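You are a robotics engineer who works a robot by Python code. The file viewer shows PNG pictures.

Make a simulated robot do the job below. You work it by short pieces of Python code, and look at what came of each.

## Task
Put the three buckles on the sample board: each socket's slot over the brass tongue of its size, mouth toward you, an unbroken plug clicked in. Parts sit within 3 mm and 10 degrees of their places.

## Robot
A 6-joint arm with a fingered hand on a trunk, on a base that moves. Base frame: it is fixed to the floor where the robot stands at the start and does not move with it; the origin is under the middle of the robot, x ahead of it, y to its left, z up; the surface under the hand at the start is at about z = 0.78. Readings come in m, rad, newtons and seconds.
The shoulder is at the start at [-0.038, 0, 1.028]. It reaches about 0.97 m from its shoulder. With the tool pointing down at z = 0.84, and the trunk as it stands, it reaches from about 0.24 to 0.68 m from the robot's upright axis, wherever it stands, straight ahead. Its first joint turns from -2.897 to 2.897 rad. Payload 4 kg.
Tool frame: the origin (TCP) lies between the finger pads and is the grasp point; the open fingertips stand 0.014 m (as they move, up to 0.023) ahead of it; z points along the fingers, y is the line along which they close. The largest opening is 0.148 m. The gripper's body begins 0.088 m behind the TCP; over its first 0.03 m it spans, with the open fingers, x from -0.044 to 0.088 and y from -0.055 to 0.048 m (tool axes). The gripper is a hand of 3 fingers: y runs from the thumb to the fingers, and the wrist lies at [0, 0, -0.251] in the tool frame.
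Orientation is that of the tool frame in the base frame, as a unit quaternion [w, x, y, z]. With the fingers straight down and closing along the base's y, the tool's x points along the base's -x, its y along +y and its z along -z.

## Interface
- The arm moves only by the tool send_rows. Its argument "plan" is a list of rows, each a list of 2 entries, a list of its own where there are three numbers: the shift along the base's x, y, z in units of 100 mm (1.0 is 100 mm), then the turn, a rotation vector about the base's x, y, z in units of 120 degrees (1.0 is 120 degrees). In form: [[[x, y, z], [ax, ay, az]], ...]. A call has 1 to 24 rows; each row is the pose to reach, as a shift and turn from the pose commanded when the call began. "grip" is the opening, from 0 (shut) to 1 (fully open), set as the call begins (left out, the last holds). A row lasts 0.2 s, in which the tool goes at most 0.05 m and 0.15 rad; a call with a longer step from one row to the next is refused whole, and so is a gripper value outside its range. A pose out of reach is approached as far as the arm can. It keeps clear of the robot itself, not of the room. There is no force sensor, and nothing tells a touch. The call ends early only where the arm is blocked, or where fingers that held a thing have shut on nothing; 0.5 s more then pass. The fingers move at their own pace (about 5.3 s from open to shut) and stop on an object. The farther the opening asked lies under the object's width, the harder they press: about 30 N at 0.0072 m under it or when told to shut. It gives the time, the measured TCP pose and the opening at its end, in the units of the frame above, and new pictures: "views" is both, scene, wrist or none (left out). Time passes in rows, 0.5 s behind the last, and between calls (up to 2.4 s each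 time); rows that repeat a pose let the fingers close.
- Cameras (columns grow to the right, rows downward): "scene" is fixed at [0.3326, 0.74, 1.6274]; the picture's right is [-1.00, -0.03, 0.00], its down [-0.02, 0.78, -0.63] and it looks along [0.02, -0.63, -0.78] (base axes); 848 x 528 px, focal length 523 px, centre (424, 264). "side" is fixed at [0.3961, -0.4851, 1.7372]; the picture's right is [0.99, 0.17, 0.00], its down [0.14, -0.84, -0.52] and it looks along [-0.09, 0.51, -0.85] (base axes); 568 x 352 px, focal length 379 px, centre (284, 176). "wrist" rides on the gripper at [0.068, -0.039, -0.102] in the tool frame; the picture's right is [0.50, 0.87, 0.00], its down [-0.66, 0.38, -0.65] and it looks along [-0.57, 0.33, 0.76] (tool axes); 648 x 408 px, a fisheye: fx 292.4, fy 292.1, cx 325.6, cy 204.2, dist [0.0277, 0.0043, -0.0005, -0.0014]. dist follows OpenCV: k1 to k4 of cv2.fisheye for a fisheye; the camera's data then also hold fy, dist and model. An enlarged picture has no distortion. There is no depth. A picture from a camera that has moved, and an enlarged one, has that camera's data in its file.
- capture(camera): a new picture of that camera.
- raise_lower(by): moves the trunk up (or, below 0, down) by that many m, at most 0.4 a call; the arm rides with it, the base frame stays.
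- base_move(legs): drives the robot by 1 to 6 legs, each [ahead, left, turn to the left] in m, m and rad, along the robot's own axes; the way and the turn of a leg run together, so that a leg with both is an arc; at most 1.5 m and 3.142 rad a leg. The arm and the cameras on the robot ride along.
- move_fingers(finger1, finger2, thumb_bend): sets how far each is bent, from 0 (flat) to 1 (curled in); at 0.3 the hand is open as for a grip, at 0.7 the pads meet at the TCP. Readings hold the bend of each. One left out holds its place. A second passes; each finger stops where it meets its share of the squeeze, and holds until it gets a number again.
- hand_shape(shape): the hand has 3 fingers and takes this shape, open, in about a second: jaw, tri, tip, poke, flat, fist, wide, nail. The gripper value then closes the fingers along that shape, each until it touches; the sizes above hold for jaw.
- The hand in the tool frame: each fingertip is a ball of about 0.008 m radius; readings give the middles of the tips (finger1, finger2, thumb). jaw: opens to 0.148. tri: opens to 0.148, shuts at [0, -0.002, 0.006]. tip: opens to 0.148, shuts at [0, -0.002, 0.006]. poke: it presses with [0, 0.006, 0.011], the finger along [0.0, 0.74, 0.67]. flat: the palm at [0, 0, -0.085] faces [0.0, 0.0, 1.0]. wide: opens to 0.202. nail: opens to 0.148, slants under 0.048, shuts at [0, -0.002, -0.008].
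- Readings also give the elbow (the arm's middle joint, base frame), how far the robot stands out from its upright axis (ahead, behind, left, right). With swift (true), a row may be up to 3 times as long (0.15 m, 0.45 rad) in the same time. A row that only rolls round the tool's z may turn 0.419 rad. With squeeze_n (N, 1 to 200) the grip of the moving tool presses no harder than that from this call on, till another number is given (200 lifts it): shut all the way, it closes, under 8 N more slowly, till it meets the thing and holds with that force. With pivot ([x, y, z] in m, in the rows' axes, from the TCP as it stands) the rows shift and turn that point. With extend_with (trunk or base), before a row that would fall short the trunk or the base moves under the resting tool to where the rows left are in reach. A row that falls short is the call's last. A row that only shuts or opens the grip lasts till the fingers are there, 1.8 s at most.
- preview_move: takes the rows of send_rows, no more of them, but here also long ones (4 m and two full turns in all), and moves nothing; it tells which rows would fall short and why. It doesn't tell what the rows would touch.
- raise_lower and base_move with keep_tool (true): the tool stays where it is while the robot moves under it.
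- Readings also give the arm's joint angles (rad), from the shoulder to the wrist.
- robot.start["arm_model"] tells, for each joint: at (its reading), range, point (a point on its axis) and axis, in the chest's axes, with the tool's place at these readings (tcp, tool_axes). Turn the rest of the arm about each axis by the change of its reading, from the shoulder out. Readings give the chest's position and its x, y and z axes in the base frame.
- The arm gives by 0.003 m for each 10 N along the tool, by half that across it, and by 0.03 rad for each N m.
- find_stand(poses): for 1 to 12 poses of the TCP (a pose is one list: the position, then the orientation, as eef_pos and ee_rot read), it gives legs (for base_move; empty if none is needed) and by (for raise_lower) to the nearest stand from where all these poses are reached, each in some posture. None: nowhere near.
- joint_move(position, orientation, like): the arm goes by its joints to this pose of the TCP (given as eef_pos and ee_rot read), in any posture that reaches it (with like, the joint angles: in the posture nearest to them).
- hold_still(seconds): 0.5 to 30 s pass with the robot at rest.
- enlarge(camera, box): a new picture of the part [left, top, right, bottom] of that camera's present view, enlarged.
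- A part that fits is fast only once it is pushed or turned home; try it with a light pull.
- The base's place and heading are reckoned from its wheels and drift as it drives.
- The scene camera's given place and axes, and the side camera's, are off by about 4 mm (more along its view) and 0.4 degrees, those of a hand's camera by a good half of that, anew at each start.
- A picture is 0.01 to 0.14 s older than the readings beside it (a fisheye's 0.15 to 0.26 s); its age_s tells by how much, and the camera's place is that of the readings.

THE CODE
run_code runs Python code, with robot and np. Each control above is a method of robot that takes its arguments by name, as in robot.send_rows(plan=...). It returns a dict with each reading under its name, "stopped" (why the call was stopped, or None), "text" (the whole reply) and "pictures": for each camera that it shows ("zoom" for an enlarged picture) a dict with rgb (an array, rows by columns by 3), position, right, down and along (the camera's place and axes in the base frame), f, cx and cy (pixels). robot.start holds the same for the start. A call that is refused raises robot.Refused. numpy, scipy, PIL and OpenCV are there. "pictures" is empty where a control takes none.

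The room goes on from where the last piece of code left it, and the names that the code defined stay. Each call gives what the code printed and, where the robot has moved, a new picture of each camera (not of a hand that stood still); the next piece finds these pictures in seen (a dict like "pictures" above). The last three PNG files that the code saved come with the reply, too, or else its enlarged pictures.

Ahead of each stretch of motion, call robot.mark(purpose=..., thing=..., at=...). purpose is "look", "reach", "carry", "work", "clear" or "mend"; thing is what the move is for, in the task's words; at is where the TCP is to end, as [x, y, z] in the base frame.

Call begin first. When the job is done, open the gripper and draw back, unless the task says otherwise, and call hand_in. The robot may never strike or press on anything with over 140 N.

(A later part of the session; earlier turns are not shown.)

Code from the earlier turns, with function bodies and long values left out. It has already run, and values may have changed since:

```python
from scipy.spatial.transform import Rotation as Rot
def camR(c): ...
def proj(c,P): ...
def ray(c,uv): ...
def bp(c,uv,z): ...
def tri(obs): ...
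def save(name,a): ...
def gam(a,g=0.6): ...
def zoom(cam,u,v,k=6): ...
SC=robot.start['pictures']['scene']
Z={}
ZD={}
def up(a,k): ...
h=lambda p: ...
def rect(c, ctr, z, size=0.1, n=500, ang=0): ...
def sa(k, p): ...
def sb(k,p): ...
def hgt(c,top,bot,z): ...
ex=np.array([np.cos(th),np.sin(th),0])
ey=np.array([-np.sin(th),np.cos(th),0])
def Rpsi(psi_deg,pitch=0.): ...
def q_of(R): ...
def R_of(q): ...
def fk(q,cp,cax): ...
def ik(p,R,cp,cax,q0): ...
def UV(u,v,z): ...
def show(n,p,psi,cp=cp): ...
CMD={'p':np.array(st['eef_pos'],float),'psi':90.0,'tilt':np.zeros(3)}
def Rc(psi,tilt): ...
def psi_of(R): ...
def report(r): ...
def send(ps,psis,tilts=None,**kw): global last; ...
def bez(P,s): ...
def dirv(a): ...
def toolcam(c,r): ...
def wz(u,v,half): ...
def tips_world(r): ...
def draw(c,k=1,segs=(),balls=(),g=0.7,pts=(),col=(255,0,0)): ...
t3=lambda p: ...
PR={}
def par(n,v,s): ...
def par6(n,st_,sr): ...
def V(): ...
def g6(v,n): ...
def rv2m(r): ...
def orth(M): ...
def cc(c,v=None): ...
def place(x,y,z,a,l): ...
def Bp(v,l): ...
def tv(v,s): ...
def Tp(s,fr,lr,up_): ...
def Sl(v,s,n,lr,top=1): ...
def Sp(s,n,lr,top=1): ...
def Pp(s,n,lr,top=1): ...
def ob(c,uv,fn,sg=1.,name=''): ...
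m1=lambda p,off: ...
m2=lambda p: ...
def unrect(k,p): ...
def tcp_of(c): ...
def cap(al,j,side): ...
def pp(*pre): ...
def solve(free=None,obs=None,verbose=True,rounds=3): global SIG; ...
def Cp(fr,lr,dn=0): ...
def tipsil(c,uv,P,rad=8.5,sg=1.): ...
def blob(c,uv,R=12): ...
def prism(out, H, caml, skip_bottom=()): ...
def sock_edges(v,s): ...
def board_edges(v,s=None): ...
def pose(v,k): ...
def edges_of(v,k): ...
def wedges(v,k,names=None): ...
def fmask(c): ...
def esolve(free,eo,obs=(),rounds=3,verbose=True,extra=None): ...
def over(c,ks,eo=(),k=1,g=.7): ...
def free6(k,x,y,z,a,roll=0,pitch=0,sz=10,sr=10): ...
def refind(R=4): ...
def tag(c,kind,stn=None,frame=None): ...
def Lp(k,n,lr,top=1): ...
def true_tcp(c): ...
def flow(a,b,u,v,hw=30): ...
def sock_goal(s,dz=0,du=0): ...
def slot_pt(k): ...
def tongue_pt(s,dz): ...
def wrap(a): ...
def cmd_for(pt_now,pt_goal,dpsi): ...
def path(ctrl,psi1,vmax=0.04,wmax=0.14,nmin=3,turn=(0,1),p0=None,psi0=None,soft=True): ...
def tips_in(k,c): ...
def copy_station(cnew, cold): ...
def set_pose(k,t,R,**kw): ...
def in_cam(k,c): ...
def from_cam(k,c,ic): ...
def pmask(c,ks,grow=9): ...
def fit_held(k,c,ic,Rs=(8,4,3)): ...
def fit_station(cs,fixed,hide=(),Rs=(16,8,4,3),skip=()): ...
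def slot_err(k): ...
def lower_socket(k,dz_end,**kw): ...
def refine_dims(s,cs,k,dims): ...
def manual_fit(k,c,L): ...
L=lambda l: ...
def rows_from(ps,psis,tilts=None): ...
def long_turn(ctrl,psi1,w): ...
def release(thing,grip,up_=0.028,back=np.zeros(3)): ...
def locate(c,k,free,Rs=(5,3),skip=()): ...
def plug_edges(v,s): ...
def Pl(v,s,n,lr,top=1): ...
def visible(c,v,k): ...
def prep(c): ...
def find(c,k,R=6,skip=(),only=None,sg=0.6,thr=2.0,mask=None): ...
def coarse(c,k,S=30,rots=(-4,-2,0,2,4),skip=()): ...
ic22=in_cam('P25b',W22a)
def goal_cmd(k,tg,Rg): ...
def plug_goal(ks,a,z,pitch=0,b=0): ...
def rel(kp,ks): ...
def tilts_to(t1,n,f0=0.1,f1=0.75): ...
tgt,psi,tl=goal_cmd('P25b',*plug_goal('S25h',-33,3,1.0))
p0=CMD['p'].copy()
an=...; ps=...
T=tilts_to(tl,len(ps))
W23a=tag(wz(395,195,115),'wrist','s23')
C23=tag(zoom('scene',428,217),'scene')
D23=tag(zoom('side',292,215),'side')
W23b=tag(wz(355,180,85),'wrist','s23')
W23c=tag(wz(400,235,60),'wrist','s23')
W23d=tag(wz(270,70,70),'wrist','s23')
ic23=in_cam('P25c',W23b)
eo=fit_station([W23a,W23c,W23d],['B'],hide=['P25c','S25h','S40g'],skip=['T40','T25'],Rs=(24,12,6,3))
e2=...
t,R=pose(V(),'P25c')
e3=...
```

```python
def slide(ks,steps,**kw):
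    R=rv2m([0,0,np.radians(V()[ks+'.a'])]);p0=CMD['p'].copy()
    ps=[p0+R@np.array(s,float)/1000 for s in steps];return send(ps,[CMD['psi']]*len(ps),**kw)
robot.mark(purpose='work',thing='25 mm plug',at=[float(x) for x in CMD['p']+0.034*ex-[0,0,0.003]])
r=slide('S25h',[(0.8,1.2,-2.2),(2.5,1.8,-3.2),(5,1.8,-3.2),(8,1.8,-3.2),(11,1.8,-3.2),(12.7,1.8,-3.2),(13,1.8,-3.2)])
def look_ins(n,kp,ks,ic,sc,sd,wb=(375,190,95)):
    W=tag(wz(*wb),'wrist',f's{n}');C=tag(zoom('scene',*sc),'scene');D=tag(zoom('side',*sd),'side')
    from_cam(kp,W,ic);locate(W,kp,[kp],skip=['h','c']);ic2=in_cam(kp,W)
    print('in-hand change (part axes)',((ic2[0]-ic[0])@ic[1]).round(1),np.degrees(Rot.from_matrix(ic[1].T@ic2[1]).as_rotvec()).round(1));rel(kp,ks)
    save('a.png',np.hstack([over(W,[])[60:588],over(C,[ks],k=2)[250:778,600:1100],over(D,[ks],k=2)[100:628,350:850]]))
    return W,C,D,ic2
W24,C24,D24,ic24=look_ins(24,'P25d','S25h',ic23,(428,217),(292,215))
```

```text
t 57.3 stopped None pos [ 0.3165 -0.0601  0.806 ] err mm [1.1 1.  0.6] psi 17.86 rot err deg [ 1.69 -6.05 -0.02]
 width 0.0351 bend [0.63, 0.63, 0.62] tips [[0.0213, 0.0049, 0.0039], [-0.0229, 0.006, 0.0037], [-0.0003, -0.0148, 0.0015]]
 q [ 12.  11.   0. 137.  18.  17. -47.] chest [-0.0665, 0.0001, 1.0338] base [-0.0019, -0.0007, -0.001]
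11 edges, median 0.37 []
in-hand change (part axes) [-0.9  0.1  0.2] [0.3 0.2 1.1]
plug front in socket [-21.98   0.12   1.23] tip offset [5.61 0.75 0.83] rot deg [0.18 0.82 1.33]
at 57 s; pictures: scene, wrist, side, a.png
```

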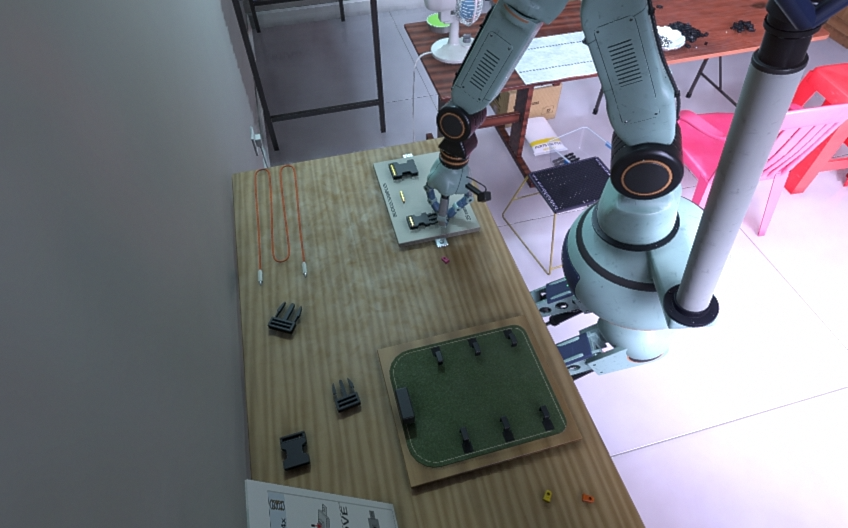

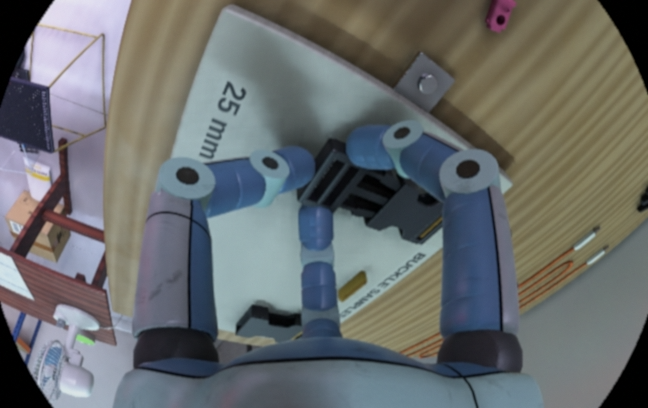

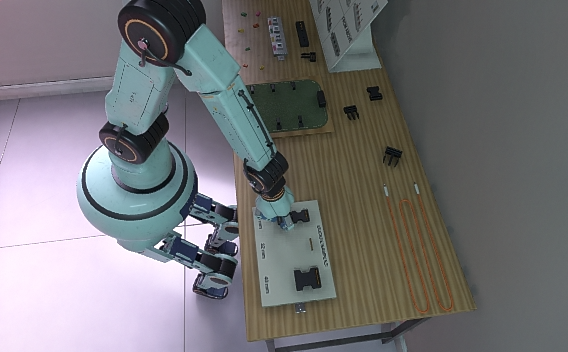

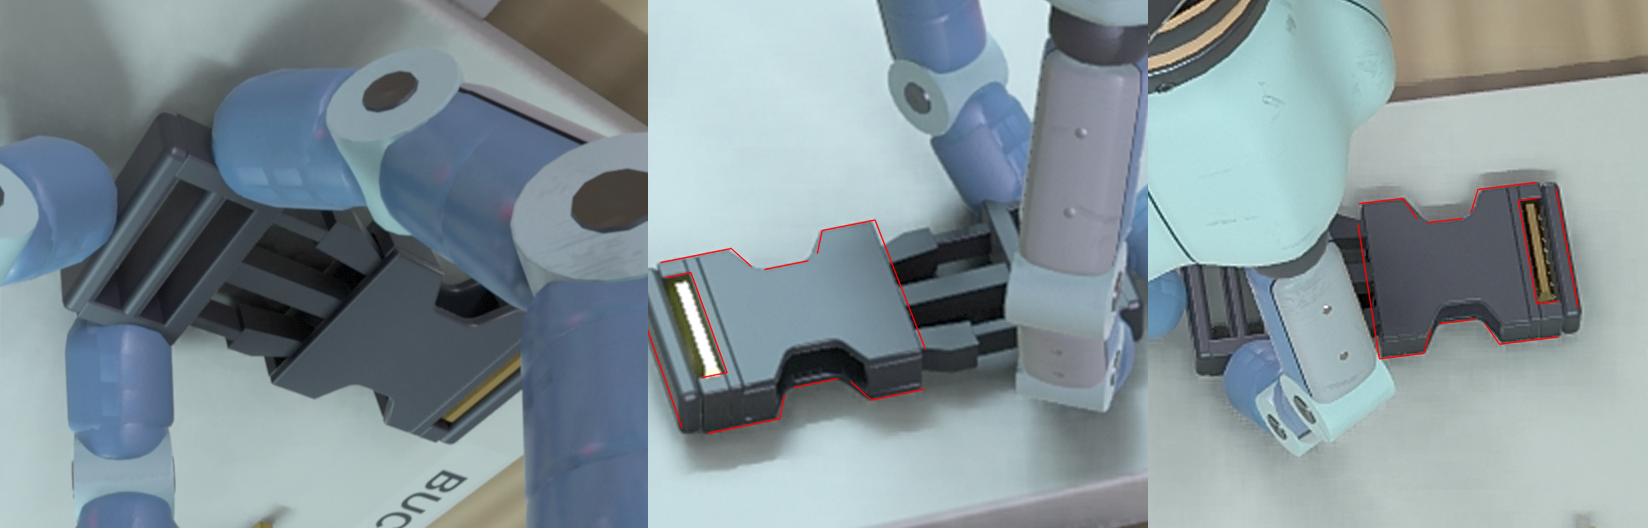

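```python
def fit_pair(W,C,D,kp,ks,pskip=('h',)):
    v=V();free6(ks,v[ks+'.x'],v[ks+'.y'],v['zt']+v['bt']+0.1,v[ks+'.a'],sz=1,sr=2)
    for R in (5,4,3):
        e=[]
        for c in (W,C,D):
            e+=find(c,ks,R if c is not W else R+3,only=['r0','r1','r2','r4'] if c is W else None,skip=['mb'])
            e+=find(c,kp,R,skip=list(pskip)+([] if c is W else ['l','b','wl']),mask=pmask(c,[ks],3))
        esolve([W['stn']+'.',kp,ks],e,verbose=R==3)
    slot_err(ks);rel(kp,ks);tips_in(kp,W)
    save('a.png',np.hstack([over(W,[kp,ks],e)[60:588],over(C,[kp,ks],e,k=2)[250:778,600:1100],over(D,[kp,ks],e,k=2)[100:628,350:850]]))
fit_pair(W24,C24,D24,'P25d','S25h')
```

```text
54 edges, median 0.31 [('P25d', 'bb', 's24', -1.4), ('P25d', 'clt', 'side', 1.0)]
slot - tongue (u,v,z) [ 0.47 -0.91  0.09] yaw 0.05 roll -0.07 pitch -0.02
plug front in socket [-21.62   0.41   0.06] tip offset [ 5.99  0.93 -0.43] rot deg [-0.03  1.01  1.07]
true tcp [ 0.3156 -0.0616  0.8049] minus cmd [ 0.2 -0.5 -0.5] tcp in part [-14.   -0.2  10.8] tips in part [[-8.6, 21.1, 7.4], [-7.7, -23.1, 7.9], [-28.5, -0.4, 7.4]]
at 57 s; pictures: a.png
```

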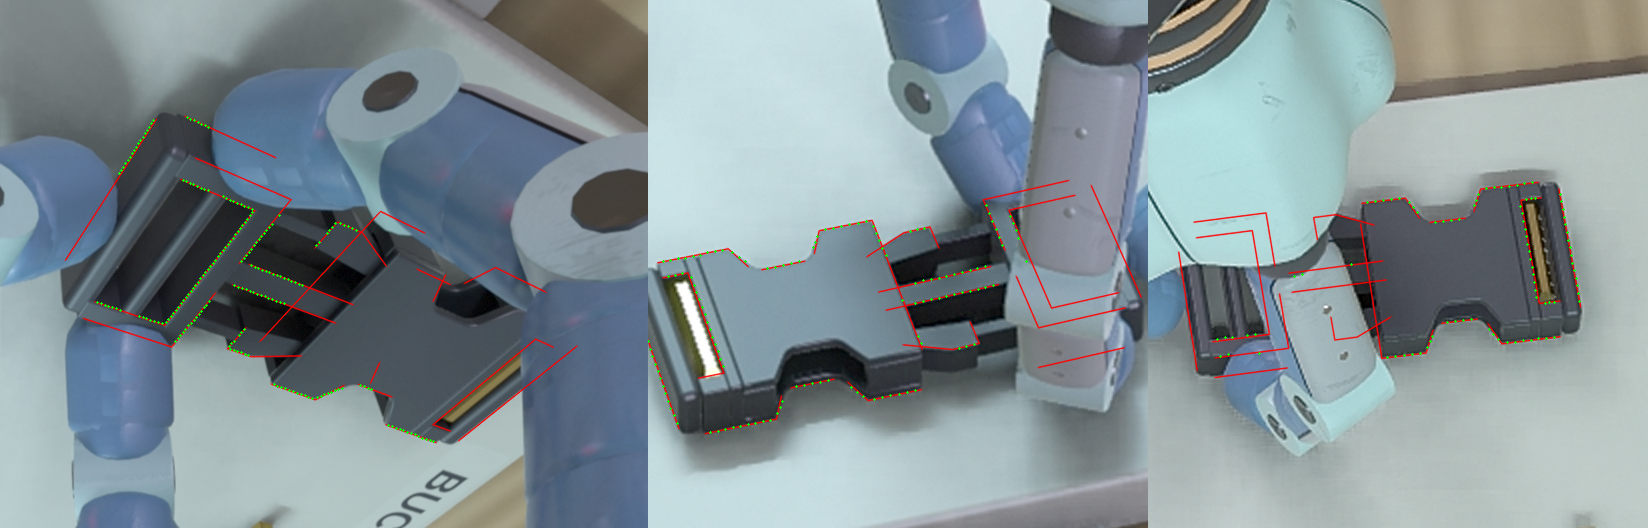

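```python
r=slide('S25h',[(1,-.5,.5),(3.5,-.7,.6),(6,-.7,.6),(8.5,-.7,.6),(11,-.7,.6),(12,-.7,.6)])
W25,C25,D25,ic25=look_ins(25,'P25e','S25h',ic24,(428,217),(292,215))
fit_pair(W25,C25,D25,'P25e','S25h',pskip=('h','g','k'))
```

```text
t 58.6 stopped None pos [ 0.3271 -0.0583  0.8063] err mm [ 0.  -0.1  0.3] psi 17.86 rot err deg [ 1.69 -6.05 -0.02]
 width 0.0351 bend [0.63, 0.63, 0.62] tips [[0.0213, 0.0049, 0.0039], [-0.0229, 0.006, 0.0037], [-0.0003, -0.0148, 0.0015]]
 q [ 11.  12.   0. 135.  16.  18. -44.] chest [-0.0665, 0.0001, 1.0338] base [-0.0019, -0.0007, -0.001]
9 edges, median 0.46 []
in-hand change (part axes) [-0.6  1.   1.5] [ 1.  -1.8 -0.2]
plug front in socket [-9.05  0.08  2.89] tip offset [18.38  0.57  3.36] rot deg [ 1.19 -0.98  1.27]
42 edges, median 0.43 [('S25h', 'mt', 'scene', -0.9), ('P25e', 'f1t', 'side', -1.5), ('P25e', 'w1', 'side', 2.3)]
slot - tongue (u,v,z) [ 0.45 -0.88  0.05] yaw -0.17 roll 0.04 pitch 0.03
plug front in socket [-9.7  -0.09  0.11] tip offset [17.99  0.68 -0.86] rot deg [0.33 2.01 1.66]
true tcp [ 0.3276 -0.0588  0.8046] minus cmd [ 0.5 -0.6 -1.4] tcp in part [-13.8  -0.6  10.2] tips in part [[-8.2, 20.6, 6.7], [-7.6, -23.6, 7.7], [-28.3, -0.8, 6.6]]
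at 59 s; pictures: scene, wrist, side, a.png
```

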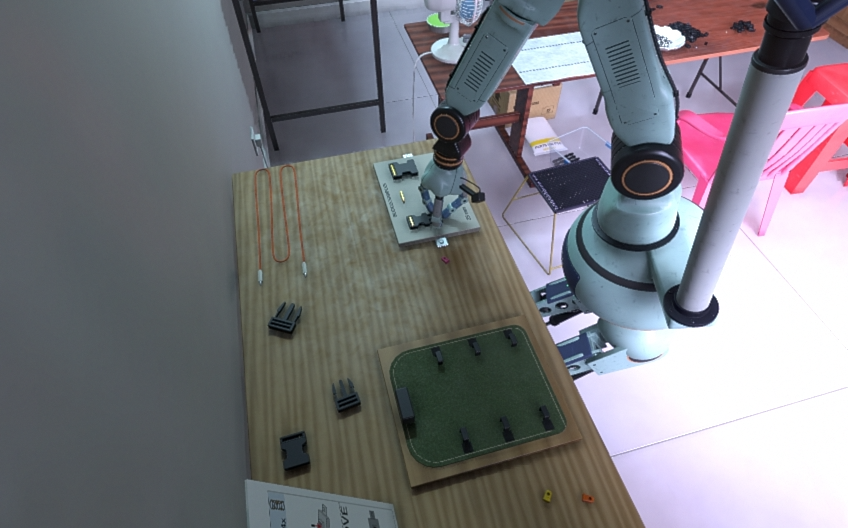

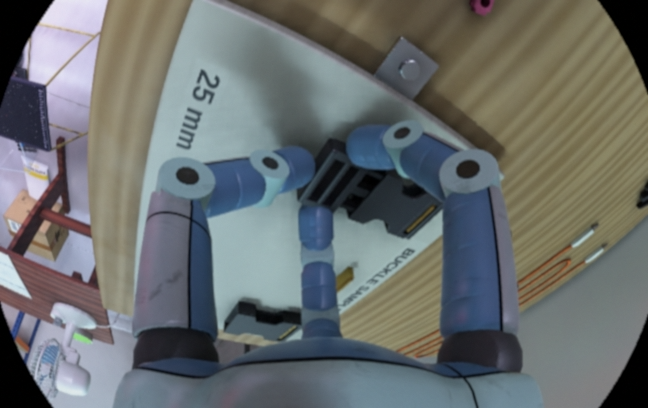

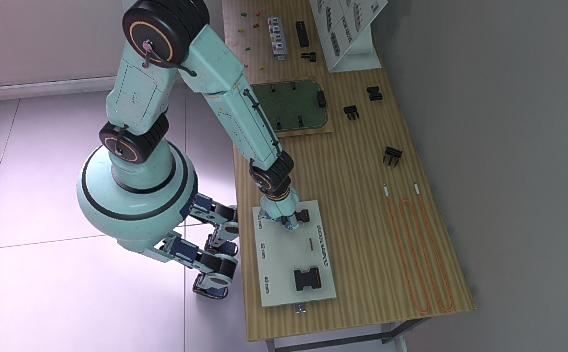

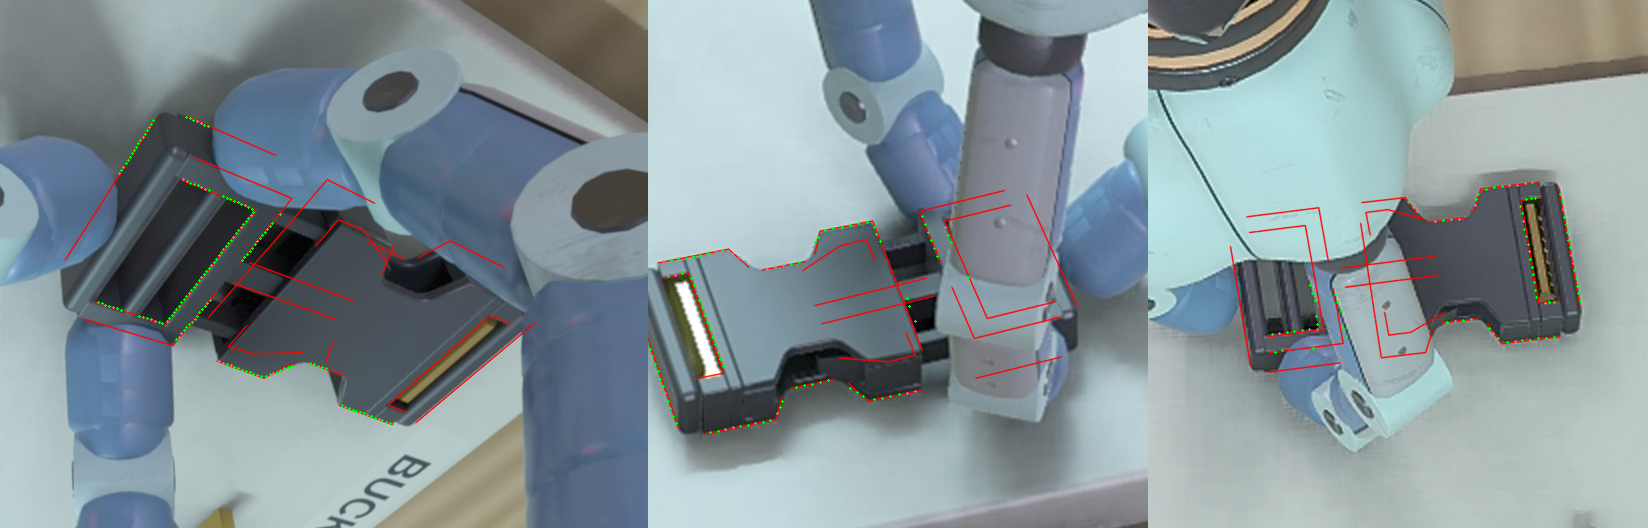

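```python
r=slide('S25h',[(2,0,0),(4.5,0,0),(7,0,0),(9.5,0,0),(11.5,0,0),(12.7,0,0)])
def peek(n,sc,sd,wb=(375,190,80)):
    W=tag(wz(*wb),'wrist',f's{n}');C=tag(zoom('scene',*sc),'scene');D=tag(zoom('side',*sd),'side')
    save('a.png',np.hstack([over(W,[],g=.55)[60:588],over(C,[],k=2,g=.55)[250:778,600:1100],over(D,[],k=2,g=.55)[100:628,350:850]]));return W,C,D
W26,C26,D26=peek(26,(428,217),(292,215))
```

```text
t 60.1 stopped None pos [ 0.3379 -0.055   0.8063] err mm [-1.3 -0.5  0.3] psi 18.02 rot err deg [ 1.66 -5.89  0.14]
 width 0.0353 bend [0.63, 0.63, 0.62] tips [[0.0219, 0.0048, 0.0039], [-0.0219, 0.0052, 0.0048], [-0.0006, -0.0164, 0.0009]]
 q [ 10.  13.   0. 133.  14.  19. -41.] chest [-0.067, 0.0, 1.0338] base [-0.002, -0.0007, -0.001]
at 60 s; pictures: scene, wrist, side, a.png
```

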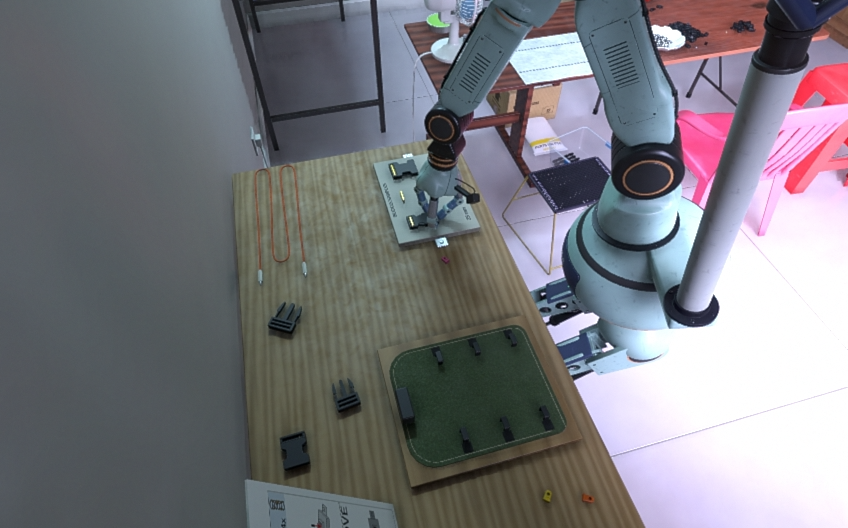

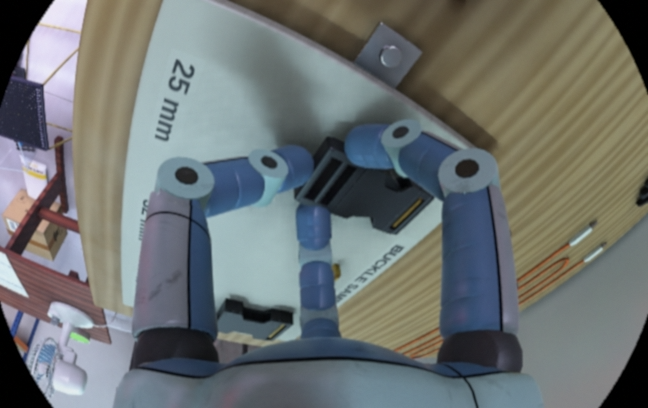

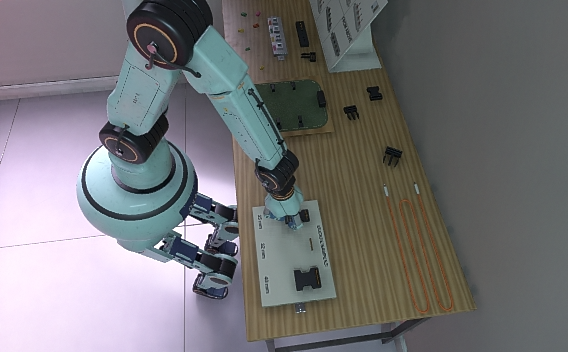

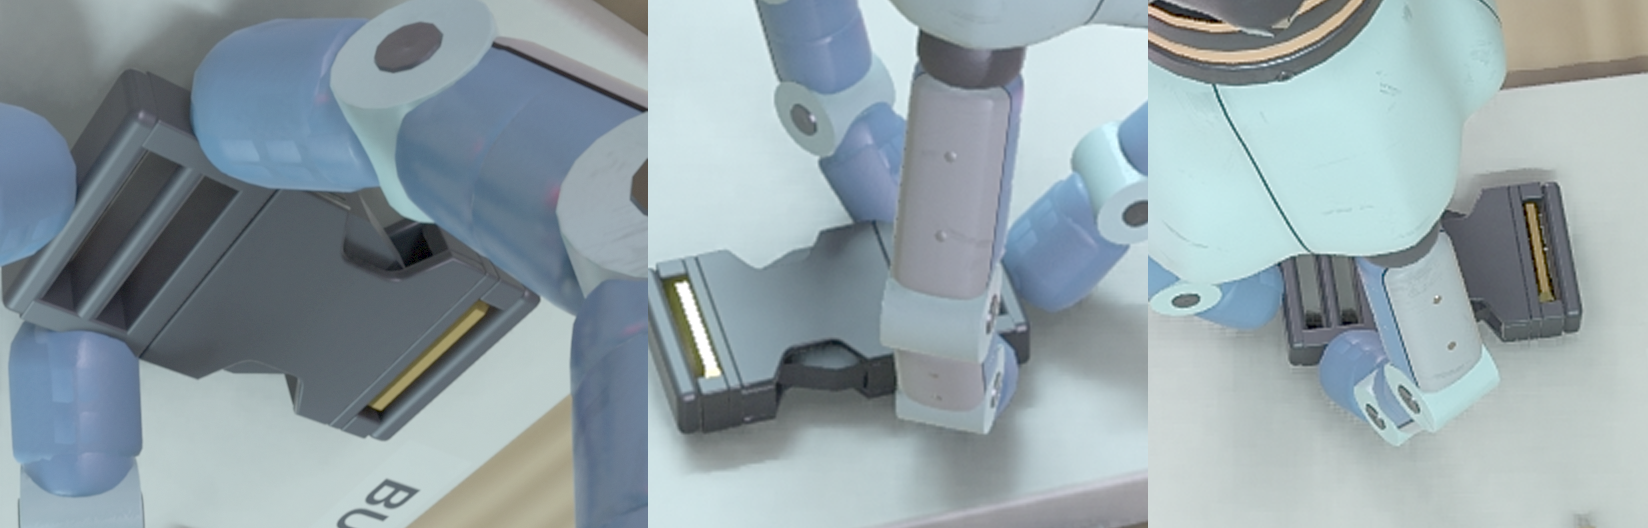

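```python
r=slide('S25h',[(-2,0,0),(-4.5,0,0),(-6.5,0,0),(-7.5,0,0)])
W27,C27,D27=peek(27,(428,217),(292,215))
```

```text
t 61.2 stopped None pos [ 0.3345 -0.0571  0.8065] err mm [ 2.4 -0.4  0.5] psi 18.02 rot err deg [ 1.69 -6.05  0.14]
 width 0.0346 bend [0.63, 0.63, 0.62] tips [[0.0233, 0.0067, 0.0037], [-0.0216, 0.0072, 0.0043], [0.0001, -0.0152, 0.0003]]
 q [ 11.  12.   0. 134.  15.  18. -43.] chest [-0.0663, 0.0002, 1.0338] base [-0.0018, -0.0007, -0.001]
at 61 s; pictures: scene, wrist, side, a.png
```

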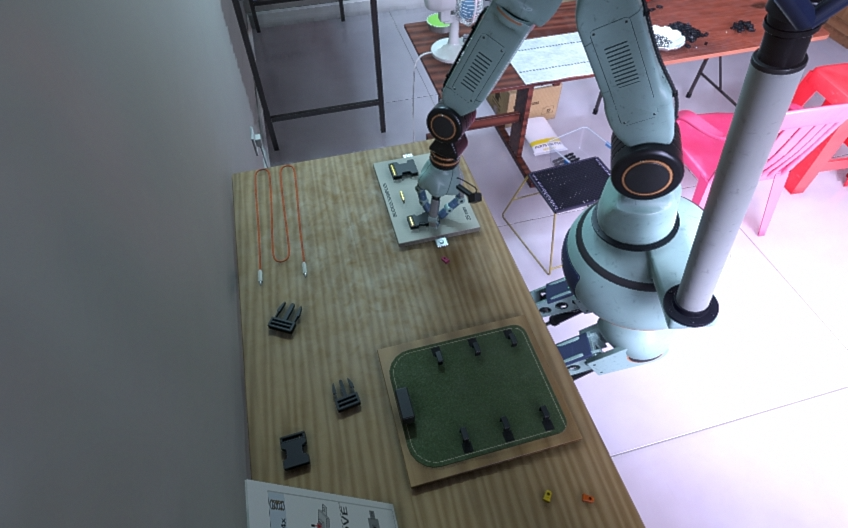

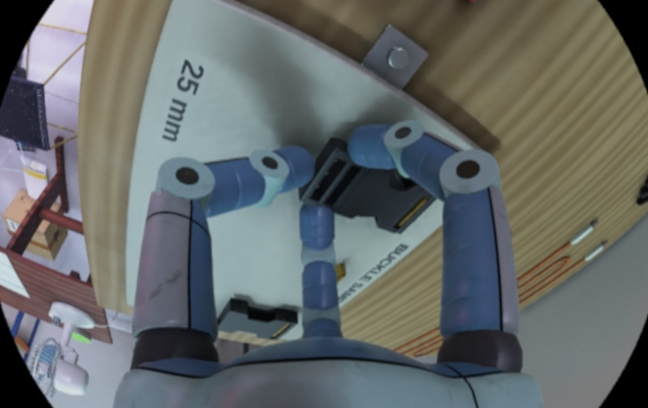

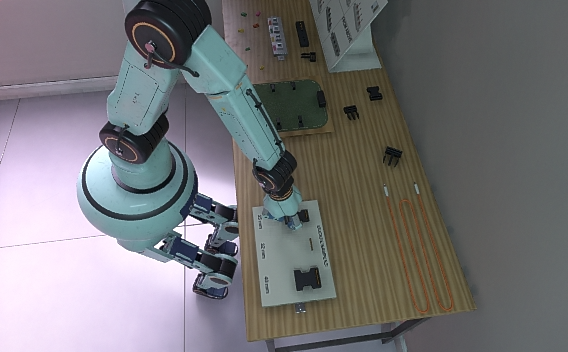

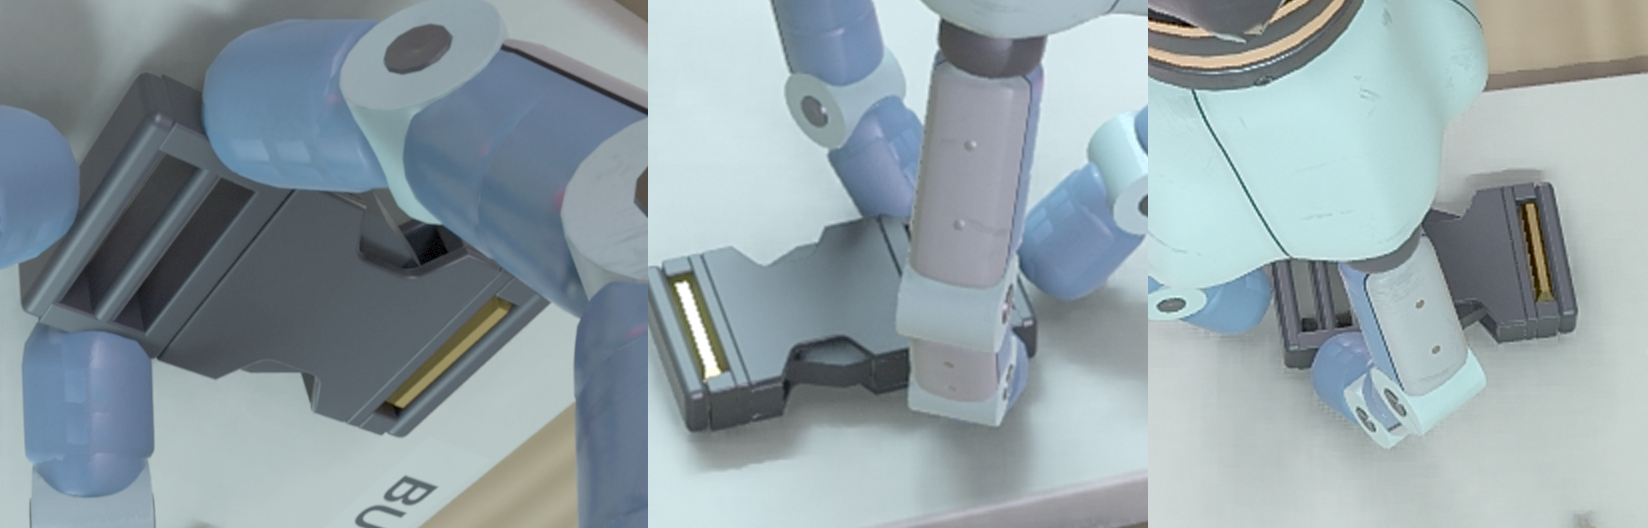

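```python
def release_plug(thing,grip):
    p0=CMD['p']+0.003*ex;end=p0+[0,0,0.032]
    robot.mark(purpose='clear',thing=thing,at=[float(x) for x in end])
    send([p0,p0,p0],[CMD['psi']]*3,grip=grip)
    ps=[p0+(end-p0)*f for f in (.12,.42,.8,.97,1)]
    return send(ps,[CMD['psi']]*len(ps),[CMD['tilt']*f for f in (1,.8,.4,.1,0)])
r=release_plug('25 mm plug',0.40)
C28=tag(zoom('scene',425,217),'scene');W28=tag(wz(370,140,85),'wrist','s28')
save('a.png',np.hstack([over(W28,[],g=.55)[60:588],over(C28,[],k=2,g=.55)[250:778,600:1100]]))
v=V();tgt=place(v['S32.x'],v['S32.y'],794.6,v['S32.a'],(9,0,0));print(tgt,tgt@ex,tgt@ey)
print(robot.preview_move(plan=rows_from([tgt+[0,0,0.04],tgt],[48.8,48.8]))['text'])
```

```text
t 62.3 stopped None pos [ 0.338  -0.0556  0.8098] err mm [3.1 0.2 3.8] psi 17.87 rot err deg [ 1.41 -5.85 -0.02]
 width 0.0593 bend [0.54, 0.54, 0.54] tips [[0.0337, 0.0189, 0.0062], [-0.0327, 0.0189, 0.0058], [-0.0002, -0.0341, 0.0046]]
 q [ 10.  12.   0. 133.  13.  19. -41.] chest [-0.0666, 0.0004, 1.0339] base [-0.0018, -0.0007, -0.001]
t 63.7 stopped None pos [ 0.3352 -0.0566  0.8386] err mm [ 0.3 -0.8  0.6] psi 18.07 rot err deg [ 0.03 -0.16  0.21]
 width 0.0589 bend [0.54, 0.54, 0.54] tips [[0.0337, 0.0189, 0.0062], [-0.0327, 0.0189, 0.0058], [-0.0001, -0.0367, 0.0058]]
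 q [  9.  10.   0. 128.   3.  31. -30.] chest [-0.0666, 0.0001, 1.0338] base [-0.0019, -0.0007, -0.001]
[0.54646629 0.47125083 0.7946    ] 0.6598600207544635 0.29204024220467784
would fall short: row 1, 2 (row 1: the arm is stretched; short by 0.035 m and 0.035 rad; no clear posture reaches the last pose from here; it does with the base 0.071 m ahead and 0.071 to the left; it does with the tool turned by [0.401, -0.349, 0.0] rad about the base axes; with extend_with the robot looks for a place from which the rows are in reach)
fingertips at the last pose, as now bent (base frame): [[0.535, 0.507, 0.789], [0.585, 0.464, 0.789], [0.523, 0.443, 0.789]]
at 64 s; pictures: scene, wrist, side, a.png
```

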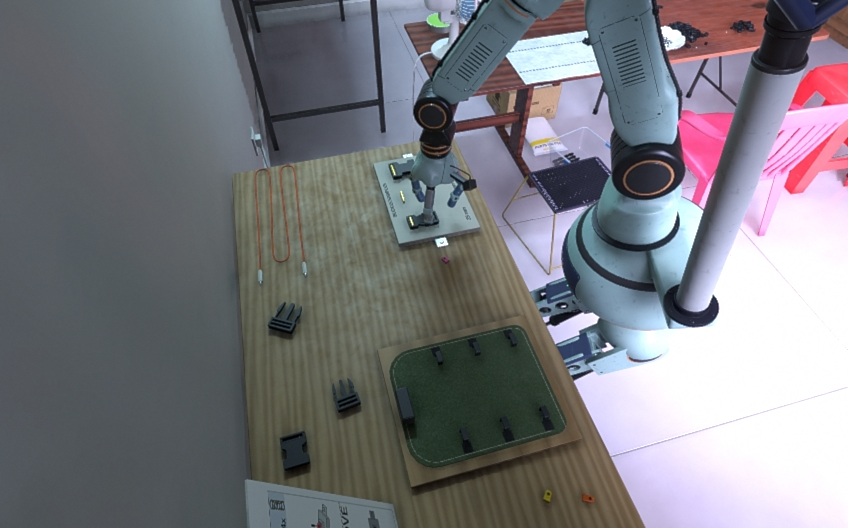

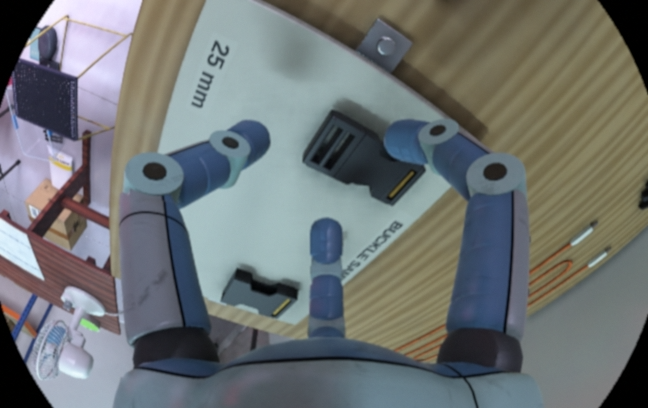

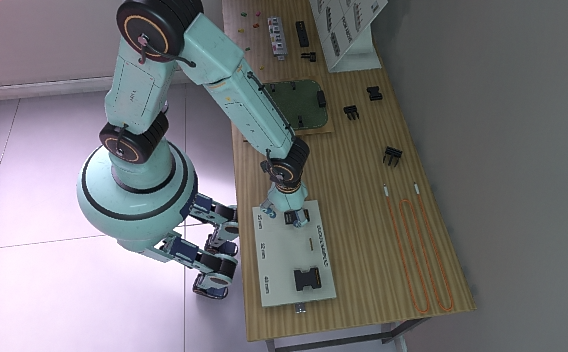

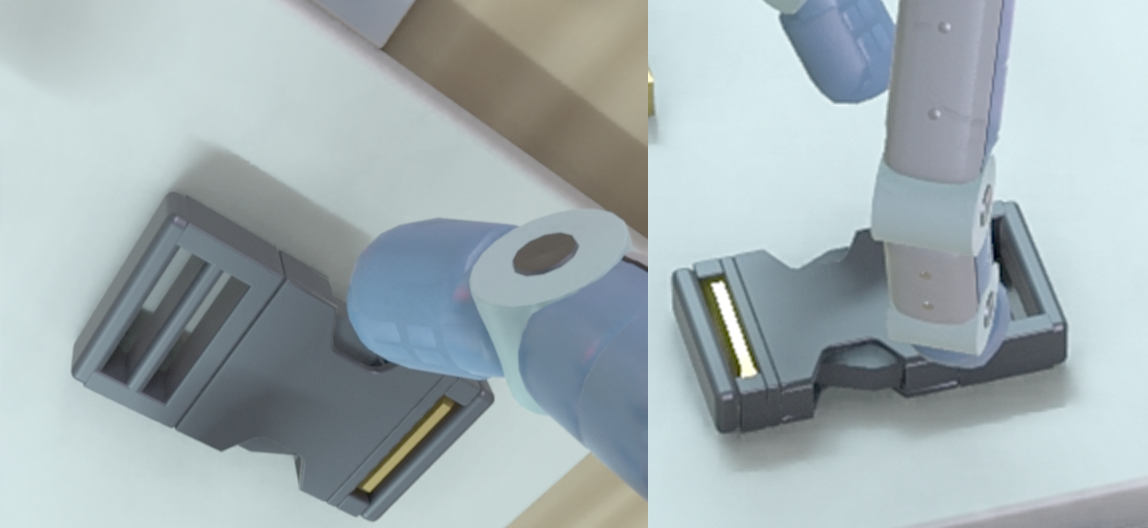

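```python
print('table far edge',[round(bp(cc(SC),p,0.78)@ex,4) for p in [(233,174),(241,320),(249,478)]])
v=V();G32=place(v['S32.x'],v['S32.y'],794.6,v['S32.a'],(34.5,0,0))
robot.mark(purpose='reach',thing='32 mm socket',at=[float(x) for x in G32])
p0=CMD['p'].copy();tgt=np.array([0.50,0.22,0.875])
ps,an=path([p0+[0.02,0.04,0.035],tgt],v['S32.a']+60,vmax=0.035,soft=False)
r=send(ps,an,grip=0.37)
last=robot.base_move(legs=[[-0.025,0.15,0.0]]);print(last['text'])
```

```text
table far edge [np.float64(0.73), np.float64(0.7328), np.float64(0.7358)]
t 66.4 stopped None pos [0.5001 0.2207 0.8759] err mm [0.1 0.7 0.9] psi -11.36 rot err deg [ 0.03  0.32 -0.15]
 width 0.0563 bend [0.55, 0.56, 0.55] tips [[0.0309, 0.0181, 0.0064], [-0.0298, 0.0177, 0.0059], [-0.0006, -0.0351, 0.005]]
 q [-23.  31.   0.  83.  -5.  57.  37.] chest [-0.0666, 0.0002, 1.0338] base [-0.0019, -0.0007, -0.001]
t: 68.6
eef_pos: [0.4766, 0.3639, 0.8747]
ee_rot: [-0.003, 0.775, 0.632, -0.001]
width: 0.0563
shape: jaw
bend: [0.55, 0.56, 0.55]
fingertips: [[0.0309, 0.0181, 0.0064], [-0.0298, 0.0177, 0.0059], [-0.0006, -0.0351, 0.005]]
joint angles: [-0.407, 0.541, 0.0, 1.445, -0.086, 0.988, 0.646]
elbow: [0.1978, 0.2313, 1.2876]
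trunk travel left (down, up): [-0.179, 0.138]
robot x, y, heading: [-0.0278, 0.1482, -0.01]
stands out: [0.557, 0.312, 0.343, 0.26]
chest position: [-0.0926, 0.1455, 1.034]
chest axes: [[0.9825, -0.0045, -0.1861], [0.0045, 1.0, -0.0002], [0.1861, -0.0006, 0.9825]]
at 69 s; pictures: scene, wrist, side
```

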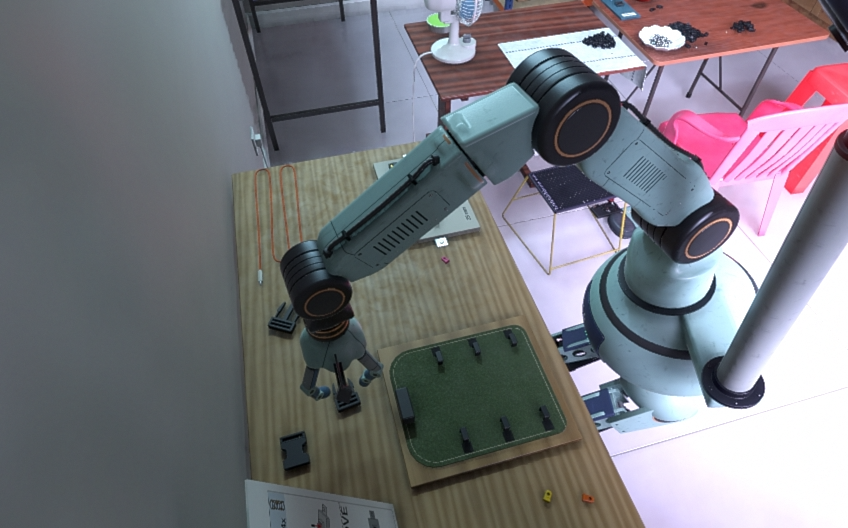

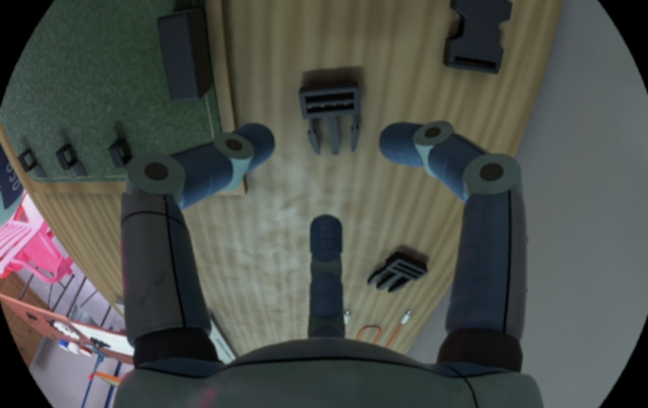

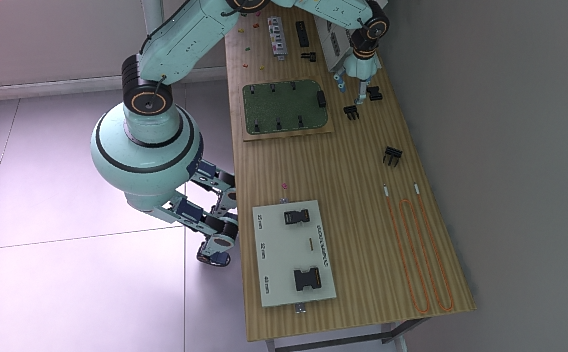

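```python
W29a=tag(wz(331,115,55),'wrist','s29');W29b=tag(wz(480,45,45),'wrist','s29');W29c=tag(wz(398,272,40),'wrist','s29')
for i in range(3): PR[f's29.t{i}'][2]=6;PR[f's29.r{i}'][2]=0.6
for k in ('P32','P40'):
    for R in (4,3): eo=find(Z[k],k,R)+find(ZD[k],k,R);esolve([k+'.']+[d+k[1:] for d in ('cw','hw','hb','pp')],eo,verbose=R==3)
o=coarse(W29a,'P32',S=60)+coarse(W29b,'S32',S=60)+coarse(W29c,'P40',S=60);esolve(['s29.'],[],o,verbose=False)
for R in (10,6,4):
    eo=find(W29a,'P32',R,sg=1)+find(W29b,'S32',R,sg=1)+find(W29c,'P40',R,sg=1);esolve(['s29.'],eo)
pp('s29');p,Rt=true_tcp(W29a);print(p,tcp_of(W29a)[0],last['eef_pos'],psi_of(Rot.from_matrix(Rt)),psi_of(R_of(last['ee_rot'])))
save('a.png',np.hstack([over(W29a,['P32'],eo),over(W29b,['S32'],eo),over(W29c,['P40'],eo)]))
```

```text
29 edges, median 0.24 []
28 edges, median 0.32 []
47 edges, median 0.53 [('P32', 'f1t', 's29', 1.6), ('P32', 'klt', 's29', 1.1), ('P32', 'w1', 's29', 1.4), ('P32', 'wl', 's29', 2.9), ('S32', 'r1b', 's29', 1.4), ('S32', 'r2b', 's29', 6.6), ('S32', 'r3b', 's29', 5.8), ('S32', 'l3t', 's29', -1.2), ('S32', 'l1t', 's29', -2.0), ('S32', 'l0t', 's29', 1.4), ('S32', 'mt', 's29', -2.8), ('S32', 'bart', 's29', -2.1), ('S32', 's1', 's29', 1.4), ('P40', 'rb', 's29', -1.5), ('P40', 'bb', 's29', -6.1)]
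45 edges, median 0.49 [('P32', 'w1', 's29', 1.6), ('S32', 'r1b', 's29', 1.7), ('S32', 'r3b', 's29', 5.2), ('S32', 'l3t', 's29', -1.6), ('S32', 'l1t', 's29', -1.8), ('S32', 'mt', 's29', -3.2), ('S32', 'bart', 's29', -2.0), ('P40', 'rb', 's29', -1.5)]
47 edges, median 0.49 [('P32', 'klt', 's29', 1.3), ('P32', 'w1', 's29', 1.3), ('S32', 'r1b', 's29', 1.3), ('S32', 'r3b', 's29', 1.7), ('S32', 'l3t', 's29', -1.2), ('S32', 'l1t', 's29', -2.1), ('S32', 'mt', 's29', -2.5), ('S32', 'bart', 's29', -2.3), ('S32', 's1', 's29', 1.6), ('P40', 'rb', 's29', -1.5)]
s29.t0 0.71±0.27; s29.r0 0.13±0.02; s29.t1 -0.86±0.10; s29.r1 -0.07±0.06; s29.t2 1.07±0.12; s29.r2 -0.07±0.04
[0.47569867 0.36379744 0.87407578] [0.47524285 0.36344835 0.87561962] [0.4766, 0.3639, 0.8747] -11.602066968291638 -11.606242580456493
at 69 s; pictures: a.png
```

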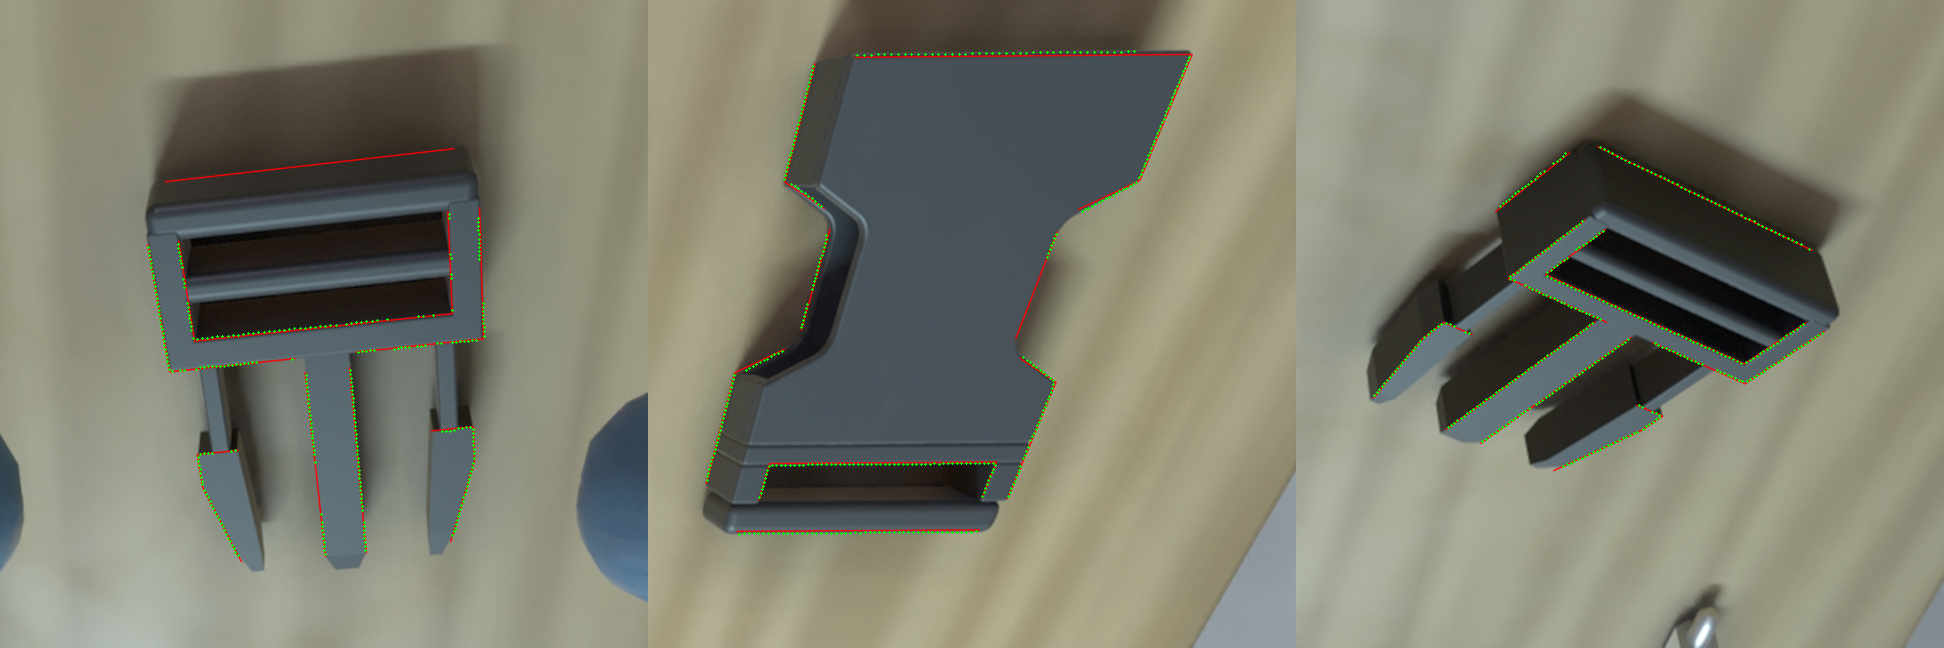

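```python
for R in (5,3):
    eo=find(W29a,'P32',R,sg=1)+find(W29b,'S32',R,sg=1)+find(W29c,'P40',R,sg=1)+[e for k in ('P32','S32','P40') for c in (Z[k],ZD[k]) for e in find(c,k,3)]
    esolve(['s29.','P32.','S32.','P40.']+[d+'32' for d in ('W','H','n1','n4','s1','sl','nd','cw','hw','hb')]+['cw40','hw40','hb40'],eo)
pp(*[d+'32' for d in ('W','H','n1','n4','s1','sl','nd')]);print(true_tcp(W29a)[0])
CMD['p']=np.array([0.4758,0.3638,0.875]);CMD['psi']=-11.5;CMD['tilt']=np.zeros(3)
v=V();tgt=place(v['S32.x'],v['S32.y'],795.2,v['S32.a'],(36,0,0));psi=v['S32.a']+60;print(tgt,tgt@ex,psi)
p0=CMD['p'].copy()
ps,an=path([tgt+[0,0,0.065]-0.012*ex,tgt+[0,0,0.04],tgt+[0,0,0.03],tgt],psi,vmax=0.02)
print(len(ps));pv=robot.preview_move(plan=rows_from(ps,an))['text'];print(pv)
assert pv.startswith('every')
r=send(ps,an)
W30a=tag(wz(325,160,100),'wrist','s30')
eo=locate(W30a,'S32',['s30.']);tips_in('S32',W30a)
save('a.png',over(W30a,['S32'],eo))
```

```text
125 edges, median 0.33 [('P32', 'klt', 's29', 1.4), ('S32', 'r1b', 's29', 1.4), ('S32', 'l3t', 's29', -2.2), ('S32', 'l1t', 's29', -3.1), ('S32', 'bart', 's29', -1.4), ('P40', 'rb', 's29', -1.3)]
126 edges, median 0.34 [('P32', 'klt', 's29', 1.3), ('S32', 'r1b', 's29', 1.2), ('S32', 'l3t', 's29', -1.2), ('S32', 'l1t', 's29', -2.1), ('S32', 'bart', 's29', -1.4), ('P40', 'rb', 's29', -1.3), ('S32', 'r3t', 'side', -1.5)]
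W32 40.70±0.05; H32 11.35±0.06; n132 11.72±0.09; n432 33.52±0.09; s132 43.29±0.08; sl32 33.06±0.06; nd32 7.97±0.07
[0.47566368 0.36370608 0.87391779]
[0.5552018 0.4457543 0.7952   ] 0.6608063713444732 -11.059813390240436
12
every row is in reach
fingertips at the last pose, as now bent (base frame): [[0.58, 0.473, 0.79], [0.567, 0.414, 0.79], [0.522, 0.453, 0.791]]
t 71.0 stopped None pos [0.5572 0.4464 0.797 ] err mm [2.  0.6 1.8] psi -11.03 rot err deg [-0.09 -0.07  0.03]
 width 0.0563 bend [0.55, 0.56, 0.55] tips [[0.0309, 0.0181, 0.0064], [-0.0298, 0.0177, 0.0059], [-0.0006, -0.0351, 0.005]]
 q [-27.  56.   0.  48.  -5.  67.  39.] chest [-0.0926, 0.1456, 1.034] base [-0.0278, 0.1485, -0.01]
13 edges, median 0.78 [('S32', 'r3b', 's30', 2.1), ('S32', 'l3b', 's30', 2.1), ('S32', 'mb', 's30', 1.7), ('S32', 'bart', 's30', 2.2), ('S32', 's1', 's30', -2.2)]
true tcp [0.5541 0.4471 0.7963] minus cmd [-1.1  1.4  1.1] tcp in part [34.3 -0.6 16.3] tips in part [[16.6, 30.5, 9.9], [69.0, -0.2, 10.3], [17.3, -31.3, 11.3]]
at 71 s; pictures: scene, wrist, side, a.png
```

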